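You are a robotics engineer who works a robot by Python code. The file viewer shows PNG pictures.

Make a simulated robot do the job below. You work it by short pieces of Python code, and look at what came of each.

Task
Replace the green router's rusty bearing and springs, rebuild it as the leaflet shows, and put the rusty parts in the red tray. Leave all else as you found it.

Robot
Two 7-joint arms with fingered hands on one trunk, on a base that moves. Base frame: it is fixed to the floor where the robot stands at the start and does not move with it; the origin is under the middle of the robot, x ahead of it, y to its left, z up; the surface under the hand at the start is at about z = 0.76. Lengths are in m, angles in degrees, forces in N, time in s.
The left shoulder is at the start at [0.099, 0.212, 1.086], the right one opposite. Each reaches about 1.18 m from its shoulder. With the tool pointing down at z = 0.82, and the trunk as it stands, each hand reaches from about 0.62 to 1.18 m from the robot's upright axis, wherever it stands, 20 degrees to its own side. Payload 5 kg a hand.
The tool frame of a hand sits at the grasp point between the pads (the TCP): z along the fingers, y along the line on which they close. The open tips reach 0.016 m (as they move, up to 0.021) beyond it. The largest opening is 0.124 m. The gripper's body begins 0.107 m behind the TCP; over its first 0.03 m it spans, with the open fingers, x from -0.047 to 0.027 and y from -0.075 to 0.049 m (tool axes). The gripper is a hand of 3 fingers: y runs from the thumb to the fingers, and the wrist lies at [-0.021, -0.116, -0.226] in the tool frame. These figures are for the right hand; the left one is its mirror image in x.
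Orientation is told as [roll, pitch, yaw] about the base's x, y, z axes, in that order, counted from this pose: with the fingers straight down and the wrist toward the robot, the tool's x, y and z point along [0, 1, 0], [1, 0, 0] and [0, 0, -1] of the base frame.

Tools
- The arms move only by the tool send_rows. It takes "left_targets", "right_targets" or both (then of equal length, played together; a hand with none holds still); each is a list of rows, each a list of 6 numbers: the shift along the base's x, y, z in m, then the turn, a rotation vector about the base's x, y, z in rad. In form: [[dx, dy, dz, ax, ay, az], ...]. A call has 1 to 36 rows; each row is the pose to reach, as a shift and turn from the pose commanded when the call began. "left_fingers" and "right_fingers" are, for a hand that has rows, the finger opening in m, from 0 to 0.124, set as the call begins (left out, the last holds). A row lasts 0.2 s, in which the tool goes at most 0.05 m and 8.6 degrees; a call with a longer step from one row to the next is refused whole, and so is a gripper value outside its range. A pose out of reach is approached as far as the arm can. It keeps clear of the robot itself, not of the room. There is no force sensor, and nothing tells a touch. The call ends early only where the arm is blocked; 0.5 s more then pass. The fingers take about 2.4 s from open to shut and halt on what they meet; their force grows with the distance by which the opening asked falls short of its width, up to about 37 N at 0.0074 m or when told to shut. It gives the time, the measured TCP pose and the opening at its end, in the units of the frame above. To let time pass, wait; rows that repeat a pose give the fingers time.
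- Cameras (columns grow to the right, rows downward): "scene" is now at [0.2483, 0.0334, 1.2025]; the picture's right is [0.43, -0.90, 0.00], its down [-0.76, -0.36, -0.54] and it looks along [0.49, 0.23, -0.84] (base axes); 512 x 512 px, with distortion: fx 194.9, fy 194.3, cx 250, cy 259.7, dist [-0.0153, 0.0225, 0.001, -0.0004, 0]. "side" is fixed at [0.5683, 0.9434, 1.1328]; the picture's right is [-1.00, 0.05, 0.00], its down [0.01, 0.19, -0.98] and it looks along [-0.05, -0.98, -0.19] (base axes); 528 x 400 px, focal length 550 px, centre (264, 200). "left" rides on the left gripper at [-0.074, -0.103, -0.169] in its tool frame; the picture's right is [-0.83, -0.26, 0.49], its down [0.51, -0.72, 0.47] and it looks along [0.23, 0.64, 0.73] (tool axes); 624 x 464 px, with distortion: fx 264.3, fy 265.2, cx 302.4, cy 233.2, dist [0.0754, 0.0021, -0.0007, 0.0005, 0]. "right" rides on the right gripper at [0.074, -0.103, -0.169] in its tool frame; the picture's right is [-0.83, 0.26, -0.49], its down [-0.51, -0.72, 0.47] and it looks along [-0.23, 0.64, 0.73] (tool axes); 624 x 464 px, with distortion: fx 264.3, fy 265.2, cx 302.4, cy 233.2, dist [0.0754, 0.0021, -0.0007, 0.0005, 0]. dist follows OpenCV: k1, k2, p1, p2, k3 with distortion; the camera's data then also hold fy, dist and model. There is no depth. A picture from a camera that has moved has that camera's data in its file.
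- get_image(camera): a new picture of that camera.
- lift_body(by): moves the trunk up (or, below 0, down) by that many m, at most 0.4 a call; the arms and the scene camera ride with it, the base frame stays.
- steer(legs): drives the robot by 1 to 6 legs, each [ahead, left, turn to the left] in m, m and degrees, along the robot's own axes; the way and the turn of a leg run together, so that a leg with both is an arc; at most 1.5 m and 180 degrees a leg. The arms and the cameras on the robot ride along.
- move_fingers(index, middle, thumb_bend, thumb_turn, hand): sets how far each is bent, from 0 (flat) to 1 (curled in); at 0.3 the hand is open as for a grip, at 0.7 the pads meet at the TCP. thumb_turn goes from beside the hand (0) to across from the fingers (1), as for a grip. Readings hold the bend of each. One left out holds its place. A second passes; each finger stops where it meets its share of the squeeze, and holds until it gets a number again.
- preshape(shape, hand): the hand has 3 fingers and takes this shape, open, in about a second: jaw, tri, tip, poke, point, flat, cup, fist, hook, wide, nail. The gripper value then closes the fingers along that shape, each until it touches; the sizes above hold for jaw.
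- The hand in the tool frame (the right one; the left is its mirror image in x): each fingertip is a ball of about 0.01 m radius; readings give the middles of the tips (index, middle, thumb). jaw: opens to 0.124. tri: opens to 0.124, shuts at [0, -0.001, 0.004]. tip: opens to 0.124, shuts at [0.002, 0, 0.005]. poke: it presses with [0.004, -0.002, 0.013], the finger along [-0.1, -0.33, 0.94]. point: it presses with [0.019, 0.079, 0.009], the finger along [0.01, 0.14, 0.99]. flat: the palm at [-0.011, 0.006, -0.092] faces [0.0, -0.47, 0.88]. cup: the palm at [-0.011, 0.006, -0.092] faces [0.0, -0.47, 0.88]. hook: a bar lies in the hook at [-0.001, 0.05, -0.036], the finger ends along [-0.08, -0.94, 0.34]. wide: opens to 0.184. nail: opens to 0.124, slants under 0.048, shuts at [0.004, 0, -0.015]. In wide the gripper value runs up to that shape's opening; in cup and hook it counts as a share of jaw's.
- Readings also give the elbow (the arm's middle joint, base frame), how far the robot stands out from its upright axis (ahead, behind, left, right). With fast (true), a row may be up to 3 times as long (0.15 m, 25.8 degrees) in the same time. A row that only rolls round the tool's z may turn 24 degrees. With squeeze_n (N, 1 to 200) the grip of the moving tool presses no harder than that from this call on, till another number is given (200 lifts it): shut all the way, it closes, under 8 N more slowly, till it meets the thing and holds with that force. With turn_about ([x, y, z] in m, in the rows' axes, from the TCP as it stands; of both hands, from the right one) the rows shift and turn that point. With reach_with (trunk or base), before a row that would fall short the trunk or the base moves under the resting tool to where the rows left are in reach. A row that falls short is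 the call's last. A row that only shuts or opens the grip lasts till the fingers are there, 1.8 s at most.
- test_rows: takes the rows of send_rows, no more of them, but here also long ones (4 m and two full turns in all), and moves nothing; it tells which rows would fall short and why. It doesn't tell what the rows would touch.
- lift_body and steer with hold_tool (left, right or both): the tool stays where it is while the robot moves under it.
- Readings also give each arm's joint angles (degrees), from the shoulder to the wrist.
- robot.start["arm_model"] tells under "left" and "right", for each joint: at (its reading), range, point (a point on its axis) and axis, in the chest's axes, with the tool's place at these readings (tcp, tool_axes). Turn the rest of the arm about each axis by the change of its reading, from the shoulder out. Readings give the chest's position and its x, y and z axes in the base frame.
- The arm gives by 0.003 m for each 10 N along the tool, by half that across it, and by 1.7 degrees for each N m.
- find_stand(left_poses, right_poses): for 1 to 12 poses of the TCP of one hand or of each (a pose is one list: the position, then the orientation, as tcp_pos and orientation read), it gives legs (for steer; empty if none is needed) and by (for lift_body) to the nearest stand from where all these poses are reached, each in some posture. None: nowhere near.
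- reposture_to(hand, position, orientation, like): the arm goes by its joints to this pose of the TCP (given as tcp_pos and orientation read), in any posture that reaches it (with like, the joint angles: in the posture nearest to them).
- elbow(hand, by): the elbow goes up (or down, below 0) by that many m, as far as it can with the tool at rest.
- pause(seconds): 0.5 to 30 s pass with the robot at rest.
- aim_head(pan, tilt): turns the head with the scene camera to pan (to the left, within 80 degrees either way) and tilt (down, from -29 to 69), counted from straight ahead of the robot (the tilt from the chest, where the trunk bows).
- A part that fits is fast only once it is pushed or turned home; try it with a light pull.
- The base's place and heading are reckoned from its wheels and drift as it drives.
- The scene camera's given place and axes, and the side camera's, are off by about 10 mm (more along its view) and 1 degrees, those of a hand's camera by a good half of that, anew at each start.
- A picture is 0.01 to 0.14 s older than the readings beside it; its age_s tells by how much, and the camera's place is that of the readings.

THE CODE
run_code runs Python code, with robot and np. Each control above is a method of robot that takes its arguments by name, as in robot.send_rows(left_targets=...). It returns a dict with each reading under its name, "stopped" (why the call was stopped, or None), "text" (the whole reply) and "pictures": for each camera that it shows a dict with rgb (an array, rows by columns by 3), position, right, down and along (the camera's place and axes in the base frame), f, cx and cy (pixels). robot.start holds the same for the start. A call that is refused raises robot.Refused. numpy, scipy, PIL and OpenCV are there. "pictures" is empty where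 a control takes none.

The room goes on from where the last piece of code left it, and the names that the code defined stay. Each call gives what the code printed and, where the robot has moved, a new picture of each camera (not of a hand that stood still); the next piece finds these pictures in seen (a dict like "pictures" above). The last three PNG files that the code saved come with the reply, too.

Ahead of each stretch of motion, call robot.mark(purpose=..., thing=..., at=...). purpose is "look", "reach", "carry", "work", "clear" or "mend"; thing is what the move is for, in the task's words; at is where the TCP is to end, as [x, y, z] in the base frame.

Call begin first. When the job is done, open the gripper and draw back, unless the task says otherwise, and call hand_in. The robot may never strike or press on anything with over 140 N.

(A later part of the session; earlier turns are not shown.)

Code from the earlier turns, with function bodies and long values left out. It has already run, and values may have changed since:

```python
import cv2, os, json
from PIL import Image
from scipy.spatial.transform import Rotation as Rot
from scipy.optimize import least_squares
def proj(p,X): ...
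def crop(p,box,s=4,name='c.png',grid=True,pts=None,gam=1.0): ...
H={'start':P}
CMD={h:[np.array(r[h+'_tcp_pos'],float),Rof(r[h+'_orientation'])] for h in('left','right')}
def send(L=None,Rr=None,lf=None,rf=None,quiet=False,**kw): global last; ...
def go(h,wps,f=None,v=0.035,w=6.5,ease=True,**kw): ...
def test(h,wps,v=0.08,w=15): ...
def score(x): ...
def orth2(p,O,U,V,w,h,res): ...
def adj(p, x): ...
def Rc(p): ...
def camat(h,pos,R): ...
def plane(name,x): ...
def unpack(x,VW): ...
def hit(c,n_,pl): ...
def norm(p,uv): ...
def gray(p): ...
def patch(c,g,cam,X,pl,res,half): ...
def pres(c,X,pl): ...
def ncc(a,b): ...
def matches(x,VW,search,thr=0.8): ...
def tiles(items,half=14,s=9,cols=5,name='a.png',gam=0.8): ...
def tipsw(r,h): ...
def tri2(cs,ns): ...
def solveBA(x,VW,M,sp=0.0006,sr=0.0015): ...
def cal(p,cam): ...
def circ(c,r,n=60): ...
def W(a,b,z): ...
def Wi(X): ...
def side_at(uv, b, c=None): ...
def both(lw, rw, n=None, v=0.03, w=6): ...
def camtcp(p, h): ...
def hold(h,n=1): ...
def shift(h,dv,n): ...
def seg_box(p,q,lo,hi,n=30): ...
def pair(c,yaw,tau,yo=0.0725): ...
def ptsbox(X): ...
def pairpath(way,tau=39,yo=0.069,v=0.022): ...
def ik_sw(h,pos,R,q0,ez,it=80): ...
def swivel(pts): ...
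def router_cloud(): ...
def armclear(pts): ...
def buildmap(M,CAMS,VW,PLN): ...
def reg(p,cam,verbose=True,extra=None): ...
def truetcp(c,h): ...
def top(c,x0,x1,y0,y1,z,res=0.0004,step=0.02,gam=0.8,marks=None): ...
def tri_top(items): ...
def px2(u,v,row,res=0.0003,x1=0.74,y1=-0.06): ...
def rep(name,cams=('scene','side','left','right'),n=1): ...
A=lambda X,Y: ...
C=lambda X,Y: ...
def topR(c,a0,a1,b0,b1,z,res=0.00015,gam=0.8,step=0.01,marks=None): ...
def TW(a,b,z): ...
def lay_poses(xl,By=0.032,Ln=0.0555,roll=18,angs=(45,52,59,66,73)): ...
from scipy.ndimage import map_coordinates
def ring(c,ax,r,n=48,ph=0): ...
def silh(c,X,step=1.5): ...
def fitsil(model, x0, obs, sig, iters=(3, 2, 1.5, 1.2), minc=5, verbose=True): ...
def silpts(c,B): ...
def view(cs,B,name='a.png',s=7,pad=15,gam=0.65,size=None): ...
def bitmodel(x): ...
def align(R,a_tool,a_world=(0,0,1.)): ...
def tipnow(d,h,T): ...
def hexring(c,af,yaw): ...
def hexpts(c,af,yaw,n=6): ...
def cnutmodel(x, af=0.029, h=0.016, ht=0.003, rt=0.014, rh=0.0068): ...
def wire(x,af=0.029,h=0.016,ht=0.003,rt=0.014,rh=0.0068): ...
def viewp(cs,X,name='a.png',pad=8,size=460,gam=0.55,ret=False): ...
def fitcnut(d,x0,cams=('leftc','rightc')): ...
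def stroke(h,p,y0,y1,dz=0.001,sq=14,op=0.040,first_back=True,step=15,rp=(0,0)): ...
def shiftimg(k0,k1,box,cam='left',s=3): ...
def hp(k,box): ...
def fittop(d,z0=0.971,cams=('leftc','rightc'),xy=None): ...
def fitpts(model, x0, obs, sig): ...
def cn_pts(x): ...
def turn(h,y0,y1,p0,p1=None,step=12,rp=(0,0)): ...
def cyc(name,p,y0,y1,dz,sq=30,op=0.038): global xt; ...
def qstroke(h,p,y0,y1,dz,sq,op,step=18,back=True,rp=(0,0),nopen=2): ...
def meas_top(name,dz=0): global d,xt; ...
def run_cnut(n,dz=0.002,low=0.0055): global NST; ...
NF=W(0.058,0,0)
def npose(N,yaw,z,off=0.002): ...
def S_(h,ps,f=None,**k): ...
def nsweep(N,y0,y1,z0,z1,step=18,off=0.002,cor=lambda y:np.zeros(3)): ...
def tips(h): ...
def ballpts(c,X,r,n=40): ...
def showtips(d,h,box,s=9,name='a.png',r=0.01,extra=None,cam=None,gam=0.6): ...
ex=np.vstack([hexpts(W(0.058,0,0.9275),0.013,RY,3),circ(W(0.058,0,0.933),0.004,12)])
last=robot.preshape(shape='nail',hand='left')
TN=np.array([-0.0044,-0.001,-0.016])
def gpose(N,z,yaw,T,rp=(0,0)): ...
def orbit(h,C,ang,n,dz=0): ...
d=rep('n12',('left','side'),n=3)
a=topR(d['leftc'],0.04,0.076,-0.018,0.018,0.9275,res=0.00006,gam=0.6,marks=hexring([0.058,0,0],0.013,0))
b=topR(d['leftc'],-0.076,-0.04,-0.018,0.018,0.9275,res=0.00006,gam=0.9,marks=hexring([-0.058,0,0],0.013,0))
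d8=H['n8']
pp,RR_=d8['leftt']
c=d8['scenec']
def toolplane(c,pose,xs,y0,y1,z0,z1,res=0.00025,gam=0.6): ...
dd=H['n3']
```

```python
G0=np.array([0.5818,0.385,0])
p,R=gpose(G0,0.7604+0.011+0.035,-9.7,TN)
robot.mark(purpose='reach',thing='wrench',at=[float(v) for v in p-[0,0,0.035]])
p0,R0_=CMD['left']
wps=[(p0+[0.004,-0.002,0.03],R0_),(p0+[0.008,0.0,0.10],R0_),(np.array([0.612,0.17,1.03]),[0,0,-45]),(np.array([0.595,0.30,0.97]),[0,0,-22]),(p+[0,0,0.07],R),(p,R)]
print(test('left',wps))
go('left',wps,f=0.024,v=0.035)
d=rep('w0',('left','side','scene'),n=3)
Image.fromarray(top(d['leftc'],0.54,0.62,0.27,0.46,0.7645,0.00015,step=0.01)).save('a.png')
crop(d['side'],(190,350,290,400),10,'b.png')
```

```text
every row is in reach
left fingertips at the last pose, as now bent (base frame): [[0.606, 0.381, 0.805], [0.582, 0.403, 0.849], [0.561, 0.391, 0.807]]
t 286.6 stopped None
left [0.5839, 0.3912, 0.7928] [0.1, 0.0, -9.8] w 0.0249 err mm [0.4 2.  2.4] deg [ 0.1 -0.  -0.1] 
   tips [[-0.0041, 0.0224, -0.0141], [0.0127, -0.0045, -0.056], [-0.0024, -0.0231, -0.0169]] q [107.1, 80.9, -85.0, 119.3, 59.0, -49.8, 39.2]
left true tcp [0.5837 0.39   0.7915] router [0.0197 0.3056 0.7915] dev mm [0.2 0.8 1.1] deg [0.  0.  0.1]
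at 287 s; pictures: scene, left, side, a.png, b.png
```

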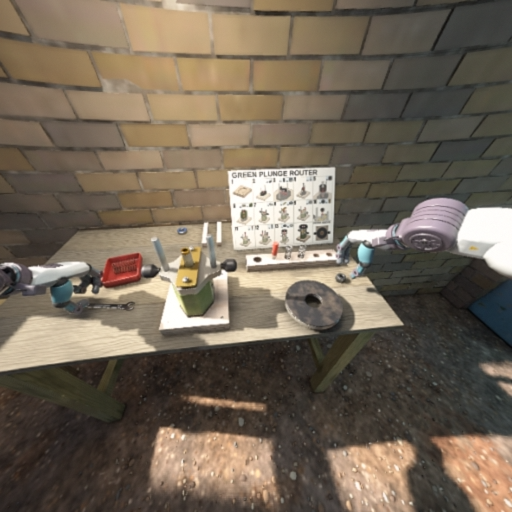

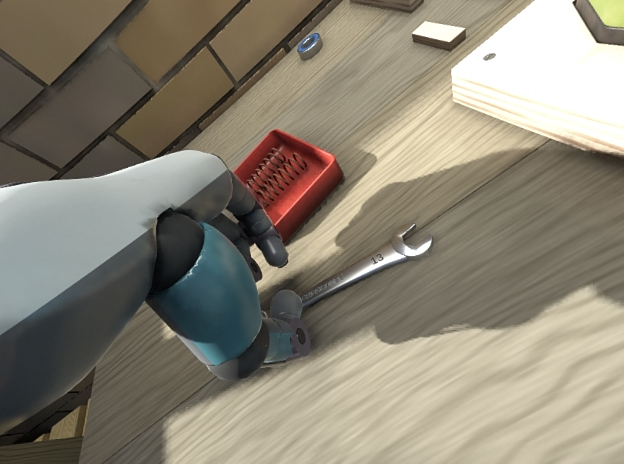

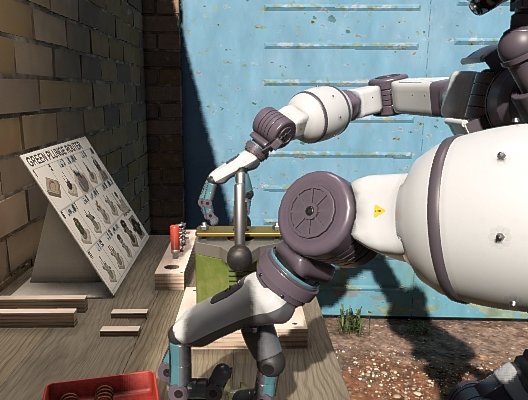

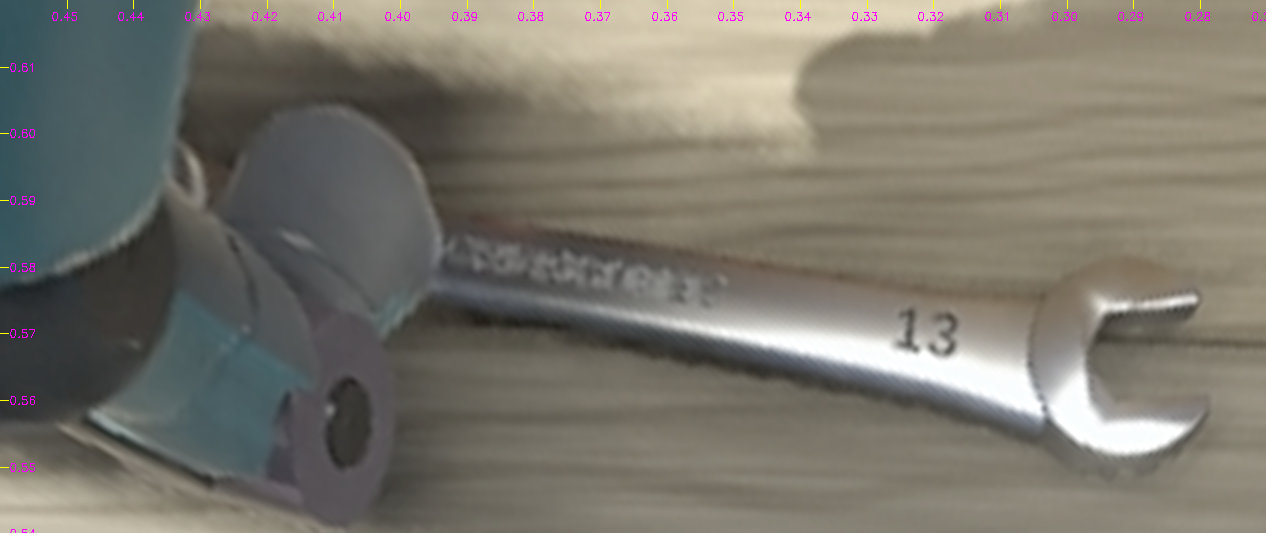

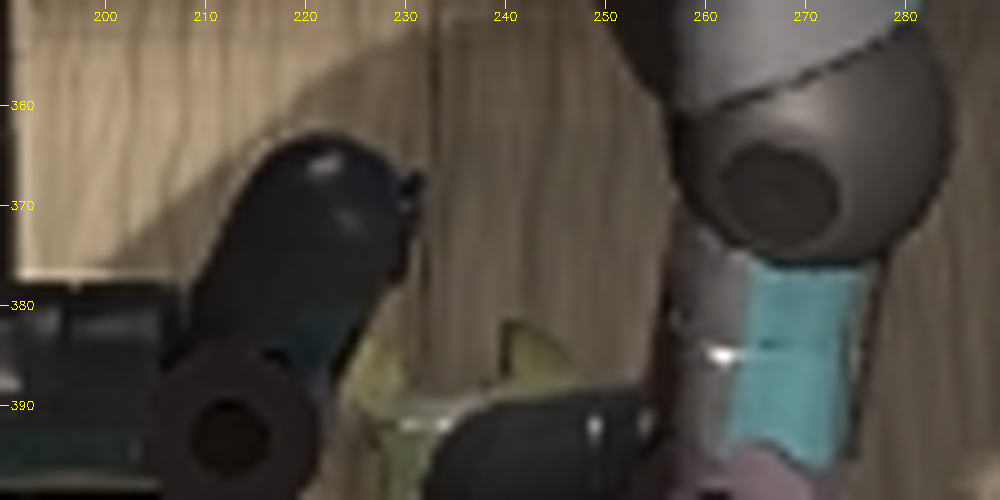

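```python
ims=[]
for k in('w0','n3'):
    ims.append(top(H[k]['leftc'],0.545,0.588,0.272,0.325,0.766,0.00008,step=0.005,gam=0.8))
Image.fromarray(np.hstack(ims)).save('a.png')
crop(H['w0']['left'],(385,215,440,265),16,'b.png')
Image.fromarray(top(H['n3']['leftc'],0.57,0.61,0.39,0.46,0.766,0.00008,step=0.005,gam=0.8)).save('c.png')
```

```text
at 287 s; pictures: a.png, b.png, c.png
```

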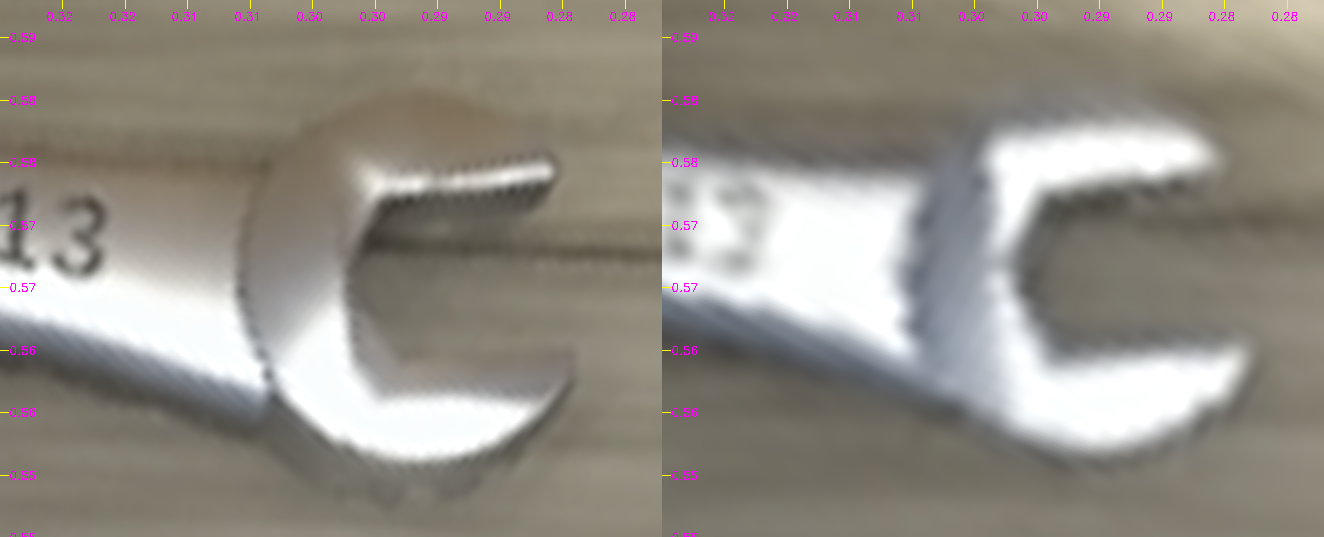

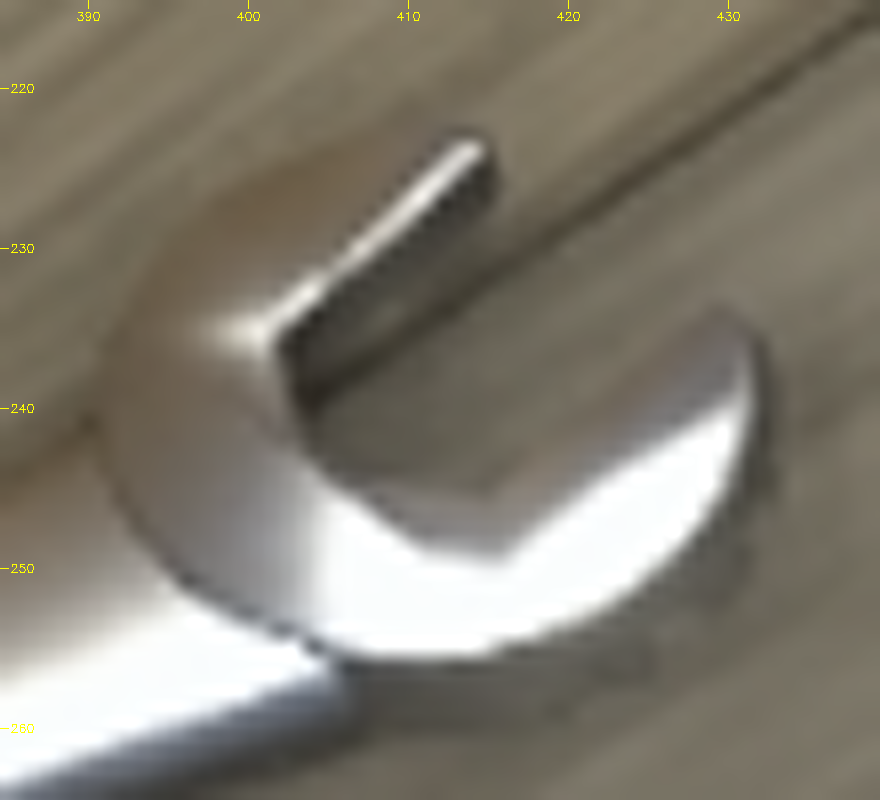

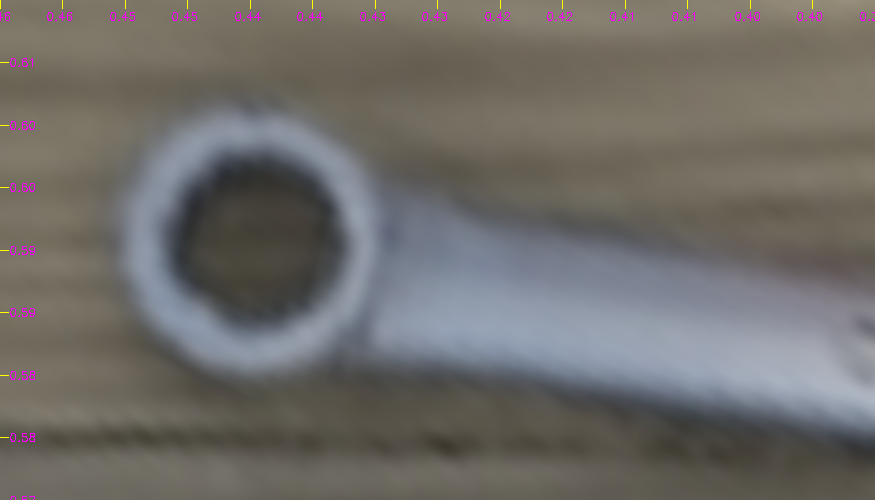

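```python
TN=np.array([-0.0036,-0.0005,-0.016])
G0=np.array([0.5812,0.385,0])
p,R=gpose(G0,0.7604+0.0105,-9.5,TN);p=p+[0,-0.0005,-0.0005]
go('left',[(p+[0,0,0.008],R),(p,R,0.005)],v=0.012)
WPICK=(p.copy(),R.copy())
send(L=hold('left',1),lf=0.0,squeeze_n=5)
d=rep('w1',('left',),n=1);pp,RR_=d['leftt'];print(np.array([(pp+RR_@t) for t in np.array(last['left_fingertips'])]),last['left_bend'])
crop(d['left'],(230,210,400,350),6,'a.png',gam=0.7)
```

```text
t 288.2 stopped None
left [0.5831, 0.3896, 0.7554] [0.1, -0.1, -9.8] w 0.0249 err mm [0.8 1.6 1. ] deg [ 0.1 -0.1 -0.3] 
   tips [[-0.0053, 0.022, -0.0133], [0.0127, -0.0045, -0.056], [-0.0024, -0.0231, -0.0169]] q [103.9, 79.9, -85.9, 118.2, 55.0, -46.9, 41.5]
t 290.0 stopped None
left [0.583, 0.3895, 0.7559] [0.1, -0.1, -9.8] w 0.005 err mm [0.7 1.5 1.5] deg [ 0.1 -0.1 -0.3] 
   tips [[-0.0064, 0.0107, -0.0146], [0.0135, -0.0044, -0.064], [-0.0025, -0.0159, -0.0168]] q [103.9, 79.9, -85.8, 118.2, 55.1, -47.0, 41.5]
left true tcp [0.5839 0.389  0.7561] router [0.02   0.3047 0.7561] dev mm [1.7 1.1 1.7] deg [-0.  -0.  -0.2]
[[0.5934 0.3809 0.7707]
 [0.5819 0.4031 0.8201]
 [0.5678 0.3893 0.7728]] [0.75, 0.97, 0.5, 1.0]
at 290 s; pictures: scene, left, side, a.png
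```

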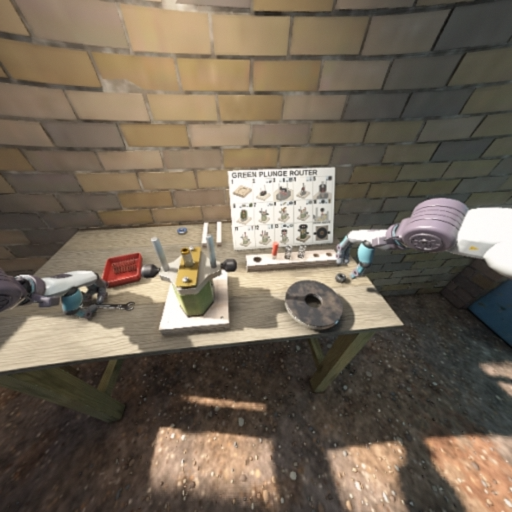

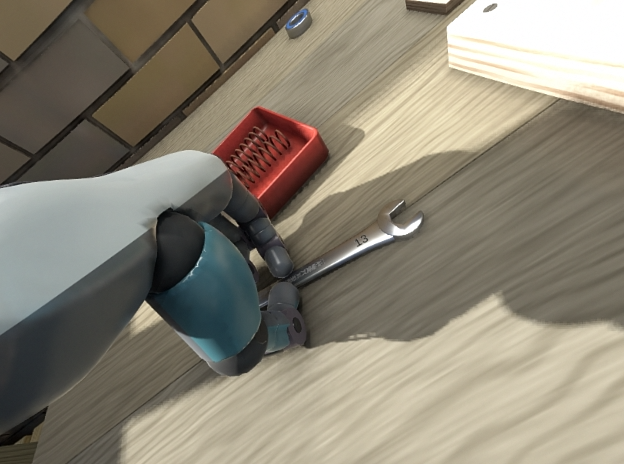

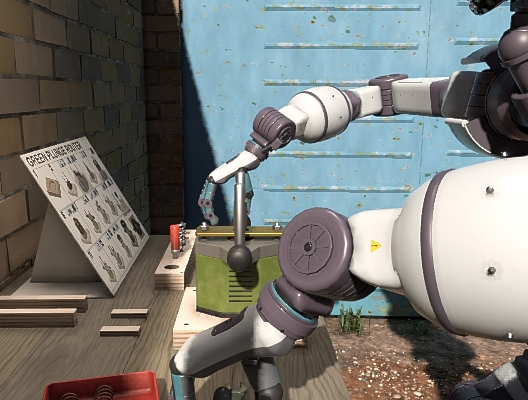

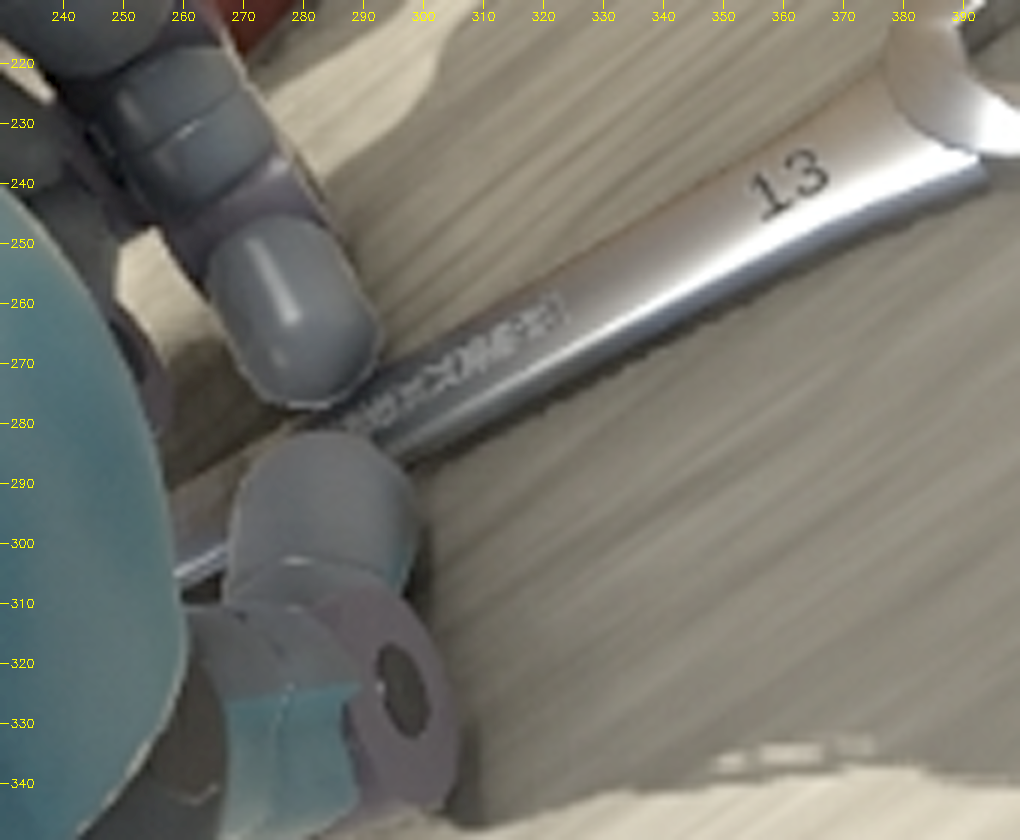

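```python
robot.mark(purpose='carry',thing='wrench',at=[0.66,0.18,0.92])
send(L=hold('left',3),lf=0.0,squeeze_n=25)
send(L=shift('left',[0,0,0.032],4))
d=rep('w2',('left','side','scene'),n=2);pp,RR_=d['leftt'];print(np.array([(pp+RR_@t) for t in np.array(last['left_fingertips'])]),last['left_bend'])
crop(d['left'],(230,180,440,350),5,'a.png',gam=0.7)
crop(d['side'],(170,330,300,400),8,'b.png',gam=0.6)
```

```text
t 290.7 stopped None
left [0.5827, 0.3895, 0.7555] [0.1, 0.0, -9.8] w 0.0054 err mm [0.4 1.5 1.1] deg [ 0.1 -0.  -0.3] 
   tips [[-0.0064, 0.0107, -0.0146], [0.0126, -0.005, -0.0633], [-0.0025, -0.0159, -0.0168]] q [103.9, 79.9, -85.8, 118.2, 55.1, -47.0, 41.5]
t 292.0 stopped None
left [0.5819, 0.3887, 0.7878] [0.1, -0.1, -9.8] w 0.0024 err mm [-0.4  0.7  1.4] deg [ 0.1 -0.1 -0.3] 
   tips [[-0.0069, 0.0087, -0.0147], [0.0124, -0.003, -0.064], [-0.003, -0.016, -0.0164]] q [105.4, 80.9, -83.7, 119.5, 58.2, -49.8, 39.7]
left true tcp [0.5826 0.3882 0.7869] router [0.0187 0.3038 0.7869] dev mm [0.3 0.2 0.5] deg [ 0.1 -0.1 -0.1]
[[0.59   0.3799 0.8016]
 [0.5815 0.4009 0.8509]
 [0.5663 0.3879 0.8033]] [0.75, 0.97, 0.5, 1.0]
at 292 s; pictures: scene, left, side, a.png, b.png
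```

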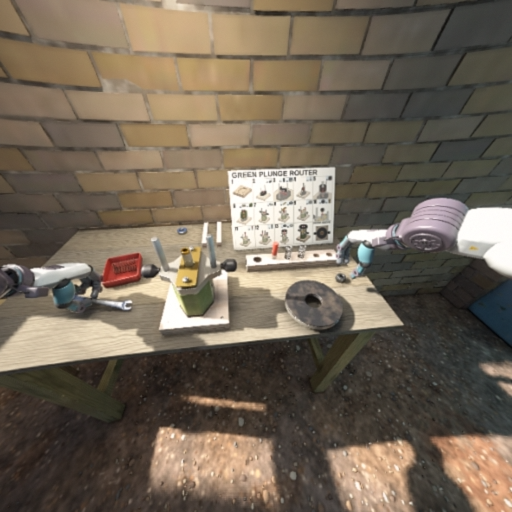

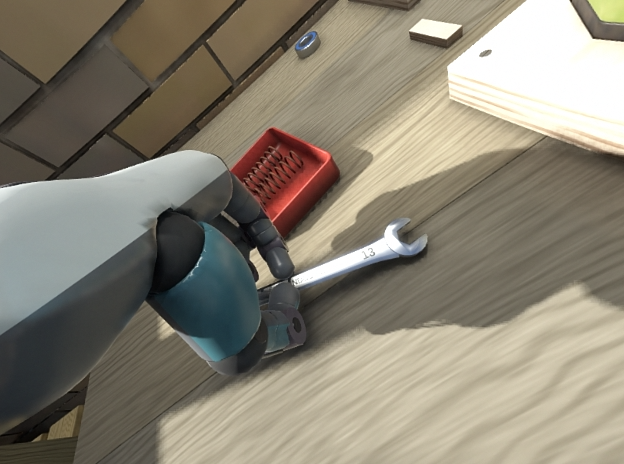

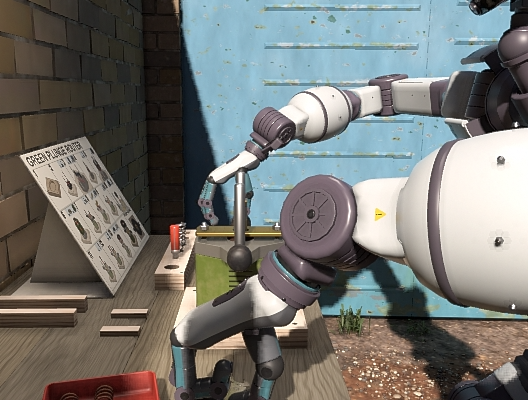

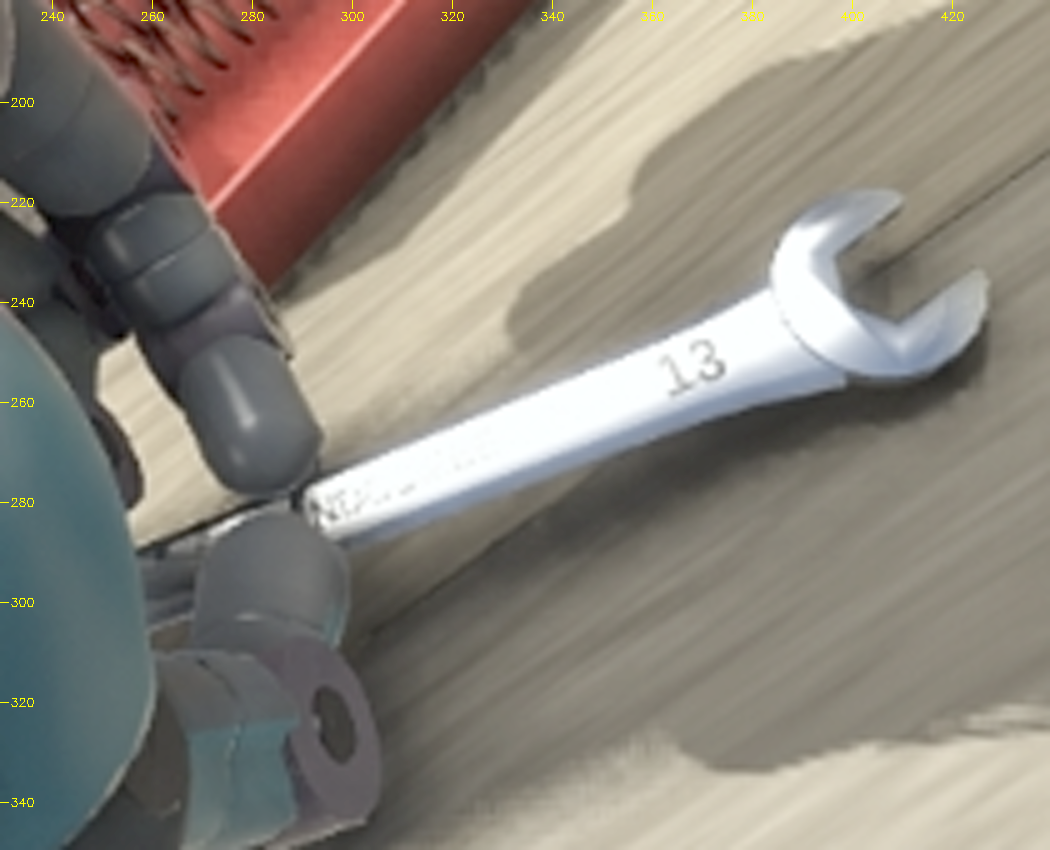

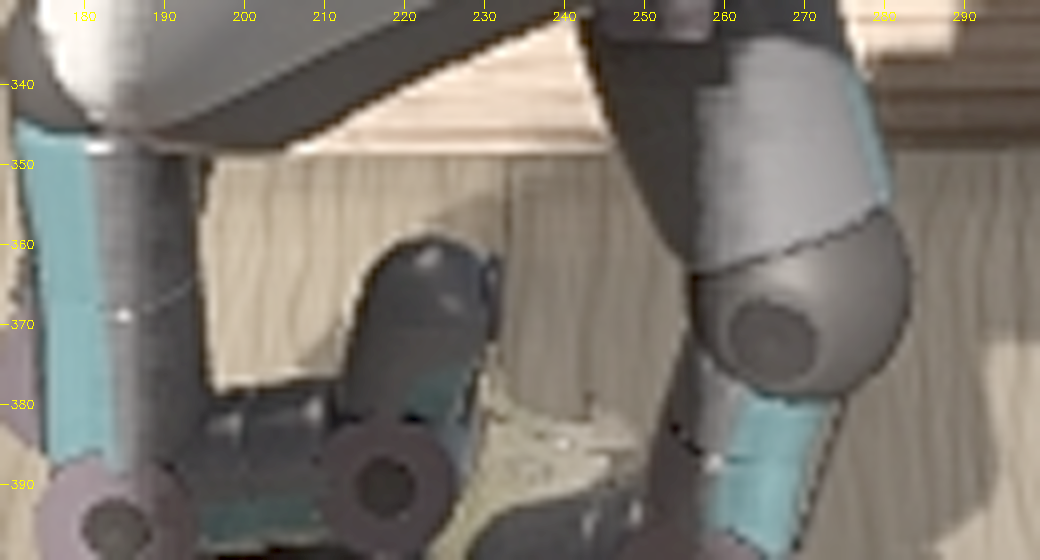

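```python
JA=np.radians(16)
SD=np.array([-np.cos(JA),np.sin(JA),0])   # along the shank from the jaw, in the jaw's frame (x = mouth)
SN=np.array([SD[1],-SD[0],0])
def wr_local():
    zt=0.0028
    def seg(a,b,n): return np.array(a)+np.linspace(0,1,n)[:,None]*(np.array(b)-np.array(a))
    jaw=np.vstack([seg([0.0098,0.0068,zt],[-0.0039,0.0068,zt],8),seg([0.0098,-0.0068,zt],[-0.0039,-0.0068,zt],8),[[-0.0075,0,zt],[-0.0065,0.0035,zt],[-0.0065,-0.0035,zt]]])
    a=np.radians(np.linspace(40,320,36));outer=np.c_[-0.0015+0.0147*np.cos(a),0.0147*np.sin(a),0*a+zt]
    s=np.linspace(0.018,0.14,25);hw=np.interp(s,[0.015,0.03,0.06,0.10,0.14],[0.0095,0.0082,0.0066,0.0057,0.0062])
    sh=np.vstack([s[:,None]*SD+hw[:,None]*SN,s[:,None]*SD-hw[:,None]*SN])
    rg=np.vstack([circ(SD*0.152+[0,0,0.004],0.0103,24),circ(SD*0.152+[0,0,0.004],0.0072,18)])
    return np.vstack([jaw,outer,sh,rg])
WL=wr_local()
def wr_R(x): # yaw of the mouth, pitch (jaw end down +) about the cross axis of the shank, roll about the shank
    return Rot.from_euler('z',x[3],degrees=True).as_matrix()@Rot.from_rotvec(SN*np.radians(x[4])).as_matrix()@Rot.from_rotvec(-SD*np.radians(x[5])).as_matrix()
def wr_pts(x,L=None): return np.array(x[:3])+(WL if L is None else L)@wr_R(x).T
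x0=np.array([0.5660,0.2900,0.7632,-83.5,0,0])
c=H['w0']['leftc'];crop(c,(290,200,450,320),6,'a.png',pts=proj(c,wr_pts(x0)),gam=0.8)
c=H['n3']['leftc'];crop(c,(215,365,345,445),8,'b.png',pts=proj(c,wr_pts(x0)),gam=0.8)
crop(H['w2']['left'],(375,208,435,268),15,'c.png',gam=1.3)
print(SN,SD)
```

```text
[0.2756 0.9613 0.    ] [-0.9613  0.2756  0.    ]
at 292 s; pictures: a.png, b.png, c.png
```

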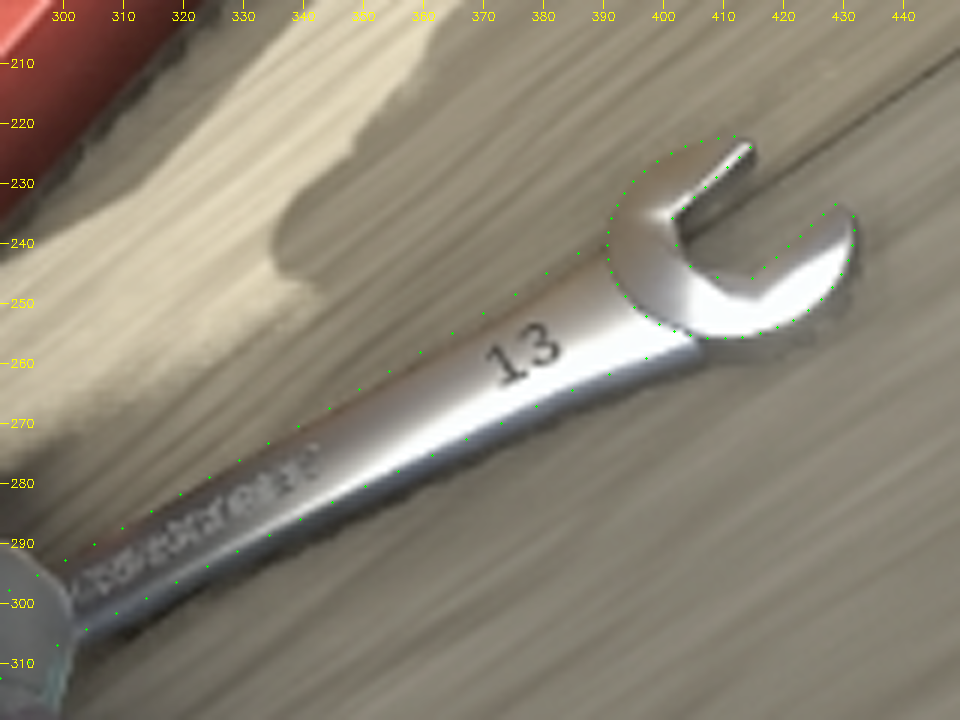

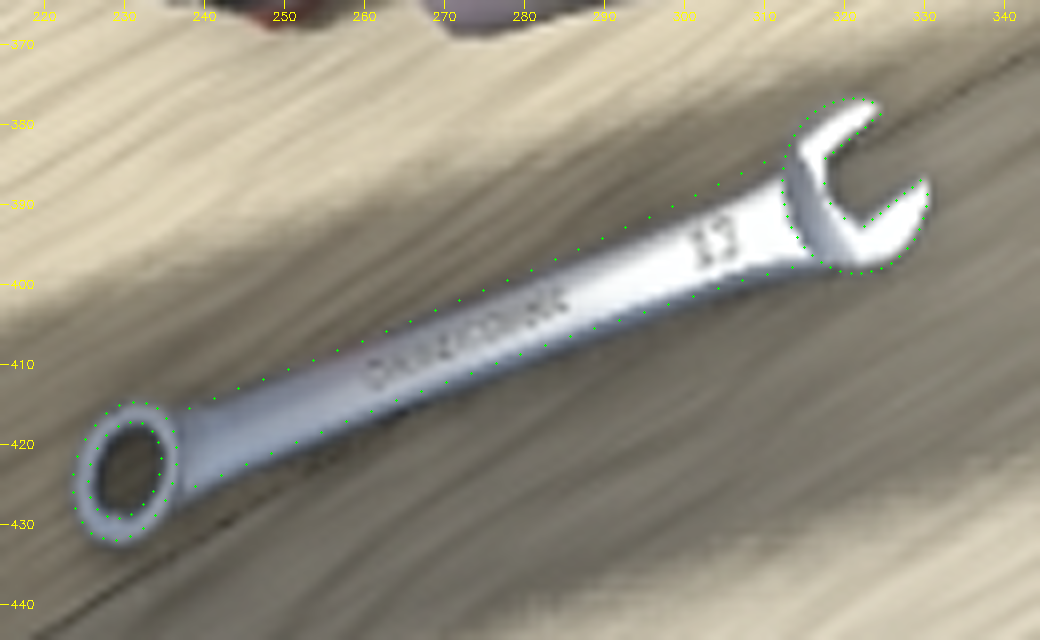

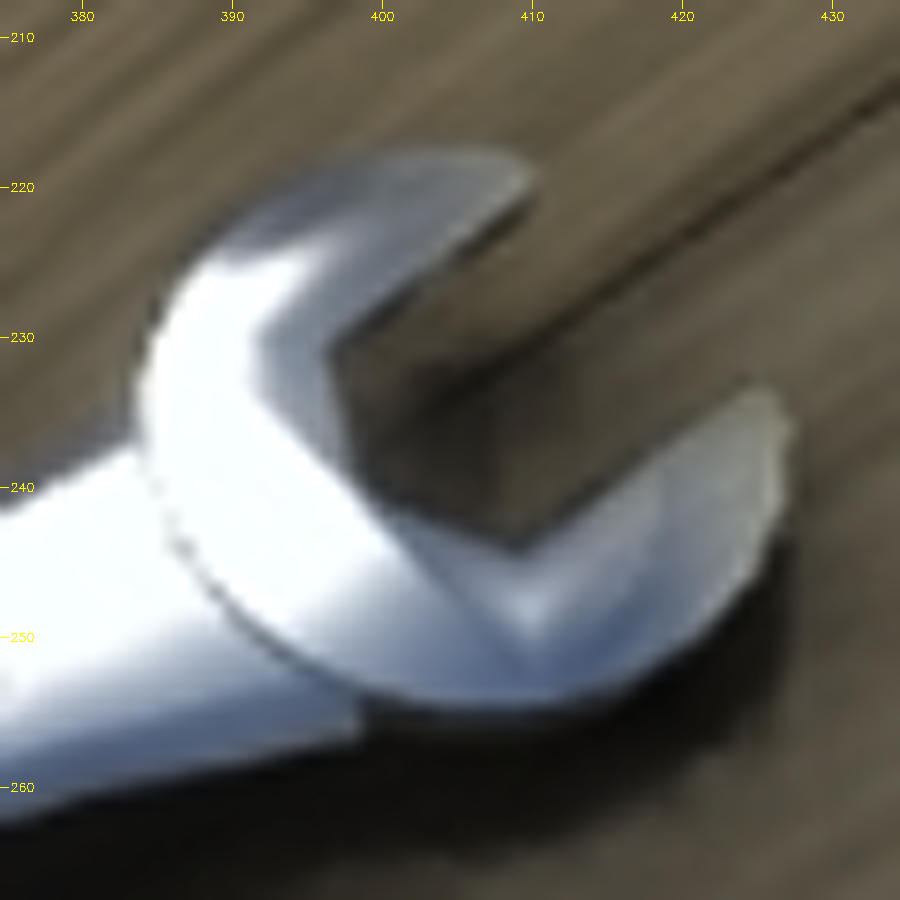

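```python
def wr_curves(zt=0.0028):
    def seg(a,b,n): return np.array(a)+np.linspace(0,1,n)[:,None]*(np.array(b)-np.array(a))
    C={}
    C['jA']=seg([0.008,0.0068,zt],[-0.003,0.0068,zt],10);C['jB']=seg([0.008,-0.0068,zt],[-0.003,-0.0068,zt],10)
    C['tA']=seg([-0.0044,0.006,zt],[-0.007,0.0015,zt],4);C['tB']=seg([-0.0044,-0.006,zt],[-0.007,-0.0015,zt],4)
    a=np.radians(np.linspace(45,120,12));C['oA']=np.c_[-0.0015+0.0145*np.cos(a),0.0145*np.sin(a),0*a+zt]
    a=np.radians(np.linspace(-45,-150,16));C['oB']=np.c_[-0.0015+0.0145*np.cos(a),0.0145*np.sin(a),0*a+zt]
    s=np.linspace(0.02,0.135,36);hw=np.interp(s,[0.015,0.03,0.06,0.10,0.14],[0.0095,0.0079,0.0064,0.0057,0.0062])
    C['sA']=s[:,None]*SD+(hw[:,None]-0.0005)*SN;C['sB']=s[:,None]*SD-(hw[:,None]+0.0005)*SN
    return C
WC=wr_curves()
def fitcurves(model,x0,obs,sig,iters=(4,3,2,1.5,1.2),minc=12,verbose=True):
    # model(x)->dict of polylines; obs: (camera,key,slice)
    x=np.array(x0,float);x0=x.copy();sig=np.array(sig,float);ims={}
    for rad in iters:
        B=model(x);E=[]
        for c,k,sl in obs:
            m=proj(c,B[k]);t=np.gradient(m,axis=0);t/=np.linalg.norm(t,axis=1,keepdims=True);n=np.c_[-t[:,1],t[:,0]];idx=np.arange(len(m))[sl];p=m[idx];n=n[idx]
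            ts=np.arange(-rad-1,rad+1.01,0.25);q=p[:,None]+ts[None,:,None]*n[:,None]
            if id(c) not in ims: ims[id(c)]=cv2.GaussianBlur(c['rgb'].astype(np.float32),(0,0),0.6)
            im=ims[id(c)]
            v=np.stack([map_coordinates(im[...,j],[q[...,1],q[...,0]],order=1,mode='nearest') for j in range(3)],-1)
            g=np.linalg.norm(v[:,4:]-v[:,:-4],axis=2);kx=g.argmax(1);ok=(kx>0)&(kx<g.shape[1]-1)&(g.max(1)>minc)
            kk=np.clip(kx,1,g.shape[1]-2);ar=np.arange(len(kk));a,b,cc=g[ar,kk-1],g[ar,kk],g[ar,kk+1];tt=ts[kk+2]+0.125*(a-cc)/(a-2*b+cc-1e-9)
            E.append((c,k,idx[ok],n[ok],(p+tt[:,None]*n)[ok]))
        def f(y):
            B=model(y);return np.concatenate([np.sum((proj(c,B[k])[i]-e)*n,1)/0.35 for c,k,i,n,e in E]+[(y-x0)/sig])
        sol=least_squares(f,x,x_scale=sig,loss='cauchy');x=sol.x
    if verbose: print('fit n',[len(e[2]) for e in E],'med px',(np.median(np.abs(sol.fun[:-len(x)]))*0.35).round(2))
    return x
wmodel=lambda x:{k:wr_pts(x,v) for k,v in WC.items()}
c=H['w2']['leftc']
pts=[((409.5,219.5),[0.0098,0.0068,.0028]),((396.5,230.5),[-0.0039,0.0068,.0028]),((409.3,244.3),[-0.0039,-0.0068,.0028]),((425,233),[0.0098,-0.0068,.0028]),((284,285),SD*0.096)]
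sol=least_squares(lambda x:np.r_[np.concatenate([proj(c,wr_pts(x,np.array([L])))[0]-uv for uv,L in pts]),(x[2]-0.7675)/0.002,(x[4]-17)/3],[0.566,0.292,0.767,-83.5,17,0],x_scale=[.001]*3+[1]*3);print(sol.x,sol.fun.round(1))
al=slice(None)
x=fitcurves(wmodel,sol.x,[(c,k,al) for k in('jA','jB','tA','tB','oA','oB')]+[(c,k,slice(0,19)) for k in('sA','sB')],[.002,.002,.002,3,3,15]);print(x)
crop(c,(270,200,440,310),6,'a.png',pts=proj(c,np.vstack(list(wmodel(x).values()))),gam=0.9)
```

```text
[  0.5627   0.2929   0.7732 -79.9267  19.0899  20.5176] [ 0.2  0.5 -0.5  0.3  0.4  0.2 -1.3  0.2  1.7 -0.6  2.8  0.7]
fit n [10, 10, 4, 4, 9, 16, 6, 14] med px 0.19
[  0.5623   0.293    0.7738 -81.9151  18.5027  19.632 ]
at 292 s; pictures: a.png
```

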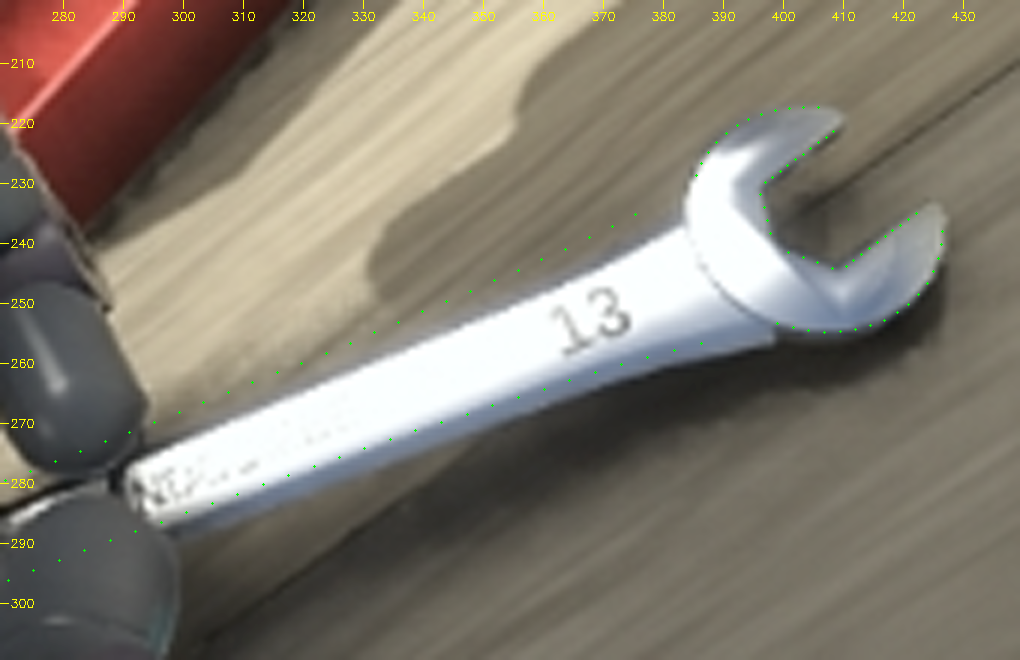

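```python
robot.mark(purpose='mend',thing='wrench',at=[0.578,0.365,0.755])
p,R=WPICK
go('left',[(p+[-0.0005,0,0.001],R)],v=0.009)
send(L=hold('left',1),lf=0.025,quiet=True)
dv=np.array([-np.sin(np.radians(9.5)),-np.cos(np.radians(9.5)),0])*0.023
go('left',[(p+[0,0,0.004],R),(p+dv+[-0.001,0,0.004],R)],v=0.01)
d=rep('w3',('left',),n=2);pp,RR_=d['leftt'];print(np.array([(pp+RR_@t) for t in np.array(last['left_fingertips'])]),last['left_bend'])
c=d['leftc']
Image.fromarray(top(c,0.54,0.62,0.27,0.46,0.7635,0.00015,step=0.01,marks=wr_pts(x0))).save('a.png')
```

```text
t 293.7 stopped None
left [0.585, 0.3874, 0.7613] [0.0, -0.1, -9.7] w 0.0009 err mm [ 3.2 -0.6  5.9] deg [-0.  -0.1 -0.2] 
   tips [[-0.0094, 0.0066, -0.016], [0.013, -0.0029, -0.0707], [-0.0039, -0.0163, -0.0148]] q [102.9, 80.0, -84.2, 118.4, 55.5, -47.6, 41.3]
t 296.7 stopped None
left [0.5785, 0.3657, 0.7581] [0.0, -0.1, -9.7] w 0.0258 err mm [ 1.   0.4 -0.3] deg [-0.  -0.1 -0.2] 
   tips [[-0.0039, 0.0222, -0.0133], [0.0134, -0.004, -0.0575], [-0.0023, -0.0234, -0.0156]] q [102.0, 78.8, -83.7, 120.5, 52.5, -49.3, 45.0]
left true tcp [0.5789 0.3647 0.7574] router [0.0157 0.2802 0.7574] dev mm [ 1.5 -0.6 -1. ] deg [-0.1 -0.2  0. ]
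[[0.6002 0.3572 0.7708]
 [0.577  0.3786 0.8149]
 [0.5554 0.3663 0.7729]] [0.72, 0.93, 0.5, 1.0]
at 297 s; pictures: scene, left, side, a.png
```

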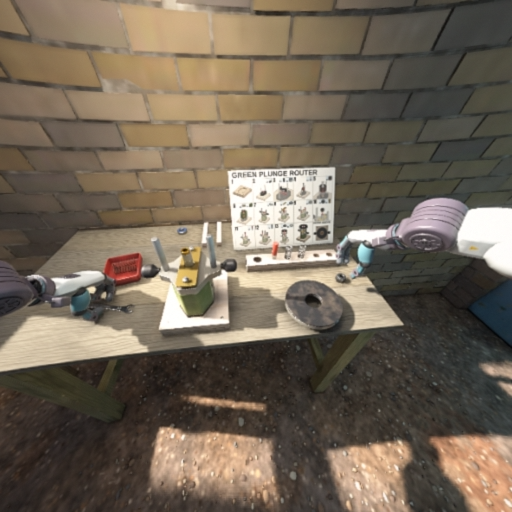

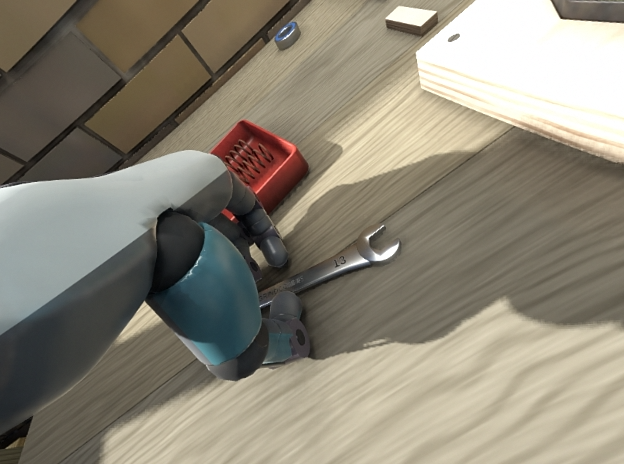

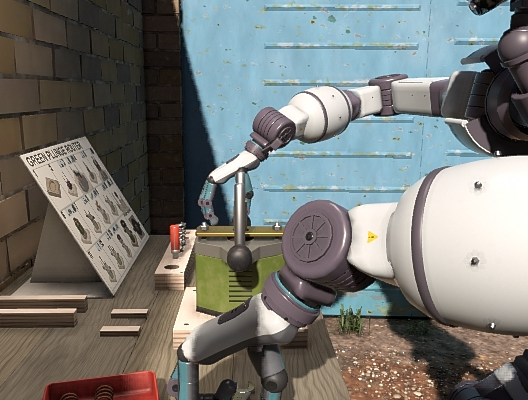

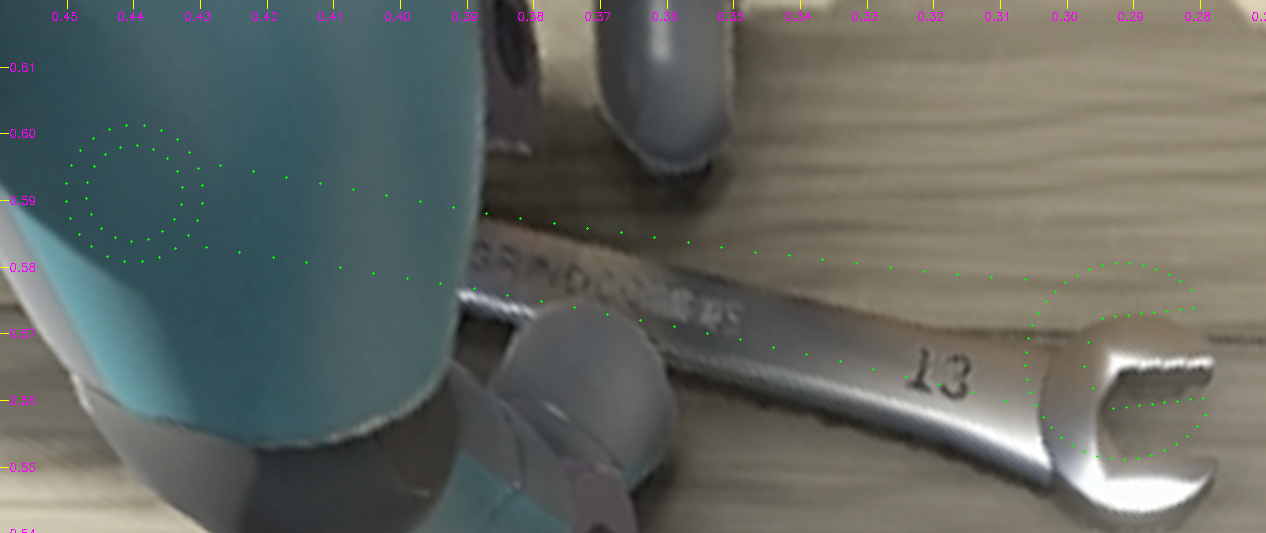

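```python
c=d['leftc']
x=fitcurves(wmodel,[0.5575,0.2885,0.7632,-87.5,0,0],[(c,k,al) for k in('jA','jB','tA','tB','oA','oB')]+[(c,k,slice(0,14)) for k in('sA','sB')],[.002,.002,.0001,3,.1,.1],iters=(2,1.5,1.2));print(x)
WX1=x.copy()
G=wr_pts(x,np.array([SD*0.073]))[0];yw=x[3]+164-90;print(G,yw)
p,R=gpose(G,0.7604+0.0105,yw,TN);p=p+[-0.001,0.0003,-0.0003]
robot.mark(purpose='reach',thing='wrench',at=[float(v) for v in p])
send(L=[(p+[0,0,0.003],R),(p+[0,0,0.001],R),(p,R)])
WPICK=(p.copy(),R.copy())
send(L=hold('left',1),lf=0.0,squeeze_n=5)
d=rep('w4',('left',),n=1);pp,RR_=d['leftt'];print(np.array([(pp+RR_@t) for t in np.array(last['left_fingertips'])]),last['left_bend'])
robot.mark(purpose='carry',thing='wrench',at=[0.66,0.18,0.92])
send(L=shift('left',[0,0,0.016],2))
d=rep('w5',('left','scene'),n=2);pp,RR_=d['leftt'];print(np.array([(pp+RR_@t) for t in np.array(last['left_fingertips'])]),last['left_bend'])
Image.fromarray(np.vstack([crop(H[k]['left'],(230,200,420,320),5,None,gam=0.7) for k in('w4','w5')])).save('a.png')
```

```text
fit n [10, 0, 4, 3, 11, 15, 13, 12] med px 0.31
[  0.5567   0.2881   0.7632 -87.9188   0.0062   0.0024]
[0.5742 0.359  0.7632] -13.918845495541447
t 297.7 stopped None
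left [0.5753, 0.3627, 0.7555] [-0.1, 0.0, -14.0] w 0.0256 err mm [0.7 0.  0.9] deg [-0.1  0.  -0.1] 
   tips [[-0.0035, 0.0215, -0.0154], [0.0134, -0.004, -0.0575], [-0.0023, -0.0234, -0.0156]] q [103.4, 79.1, -85.9, 119.9, 55.4, -46.4, 39.2]
t 299.5 stopped None
left [0.5752, 0.3628, 0.7555] [-0.1, 0.1, -14.0] w 0.0064 err mm [0.6 0.1 0.9] deg [-0.1  0.1 -0.1] 
   tips [[-0.0063, 0.0118, -0.0141], [0.0117, -0.0047, -0.0636], [-0.0027, -0.0162, -0.0175]] q [103.4, 79.1, -85.9, 119.8, 55.5, -46.5, 39.2]
left true tcp [0.5754 0.3633 0.755 ] router [0.0122 0.2787 0.755 ] dev mm [0.8 0.6 0.4] deg [ 0.  -0.1 -0. ]
[[0.5853 0.3543 0.7691]
 [0.5736 0.3758 0.8186]
 [0.559  0.3646 0.7724]] [0.74, 0.97, 0.5, 1.0]
t 300.4 stopped None
left [0.5758, 0.3648, 0.7705] [-0.1, 0.1, -14.0] w 0.0054 err mm [ 1.2  2.1 -0.1] deg [-0.1  0.1 -0.1] 
   tips [[-0.006, 0.0111, -0.015], [0.0124, -0.0043, -0.069], [-0.0024, -0.0163, -0.0159]] q [104.2, 79.6, -84.9, 120.3, 57.1, -47.6, 38.2]
left true tcp [0.5753 0.3641 0.7694] router [0.012  0.2795 0.7694] dev mm [ 0.7  1.5 -1.2] deg [-0.  -0.1 -0. ]
[[0.5846 0.3556 0.7844]
 [0.574  0.3773 0.8384]
 [0.5589 0.3657 0.7853]] [0.75, 0.99, 0.5, 1.0]
at 300 s; pictures: scene, left, side, a.png
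```

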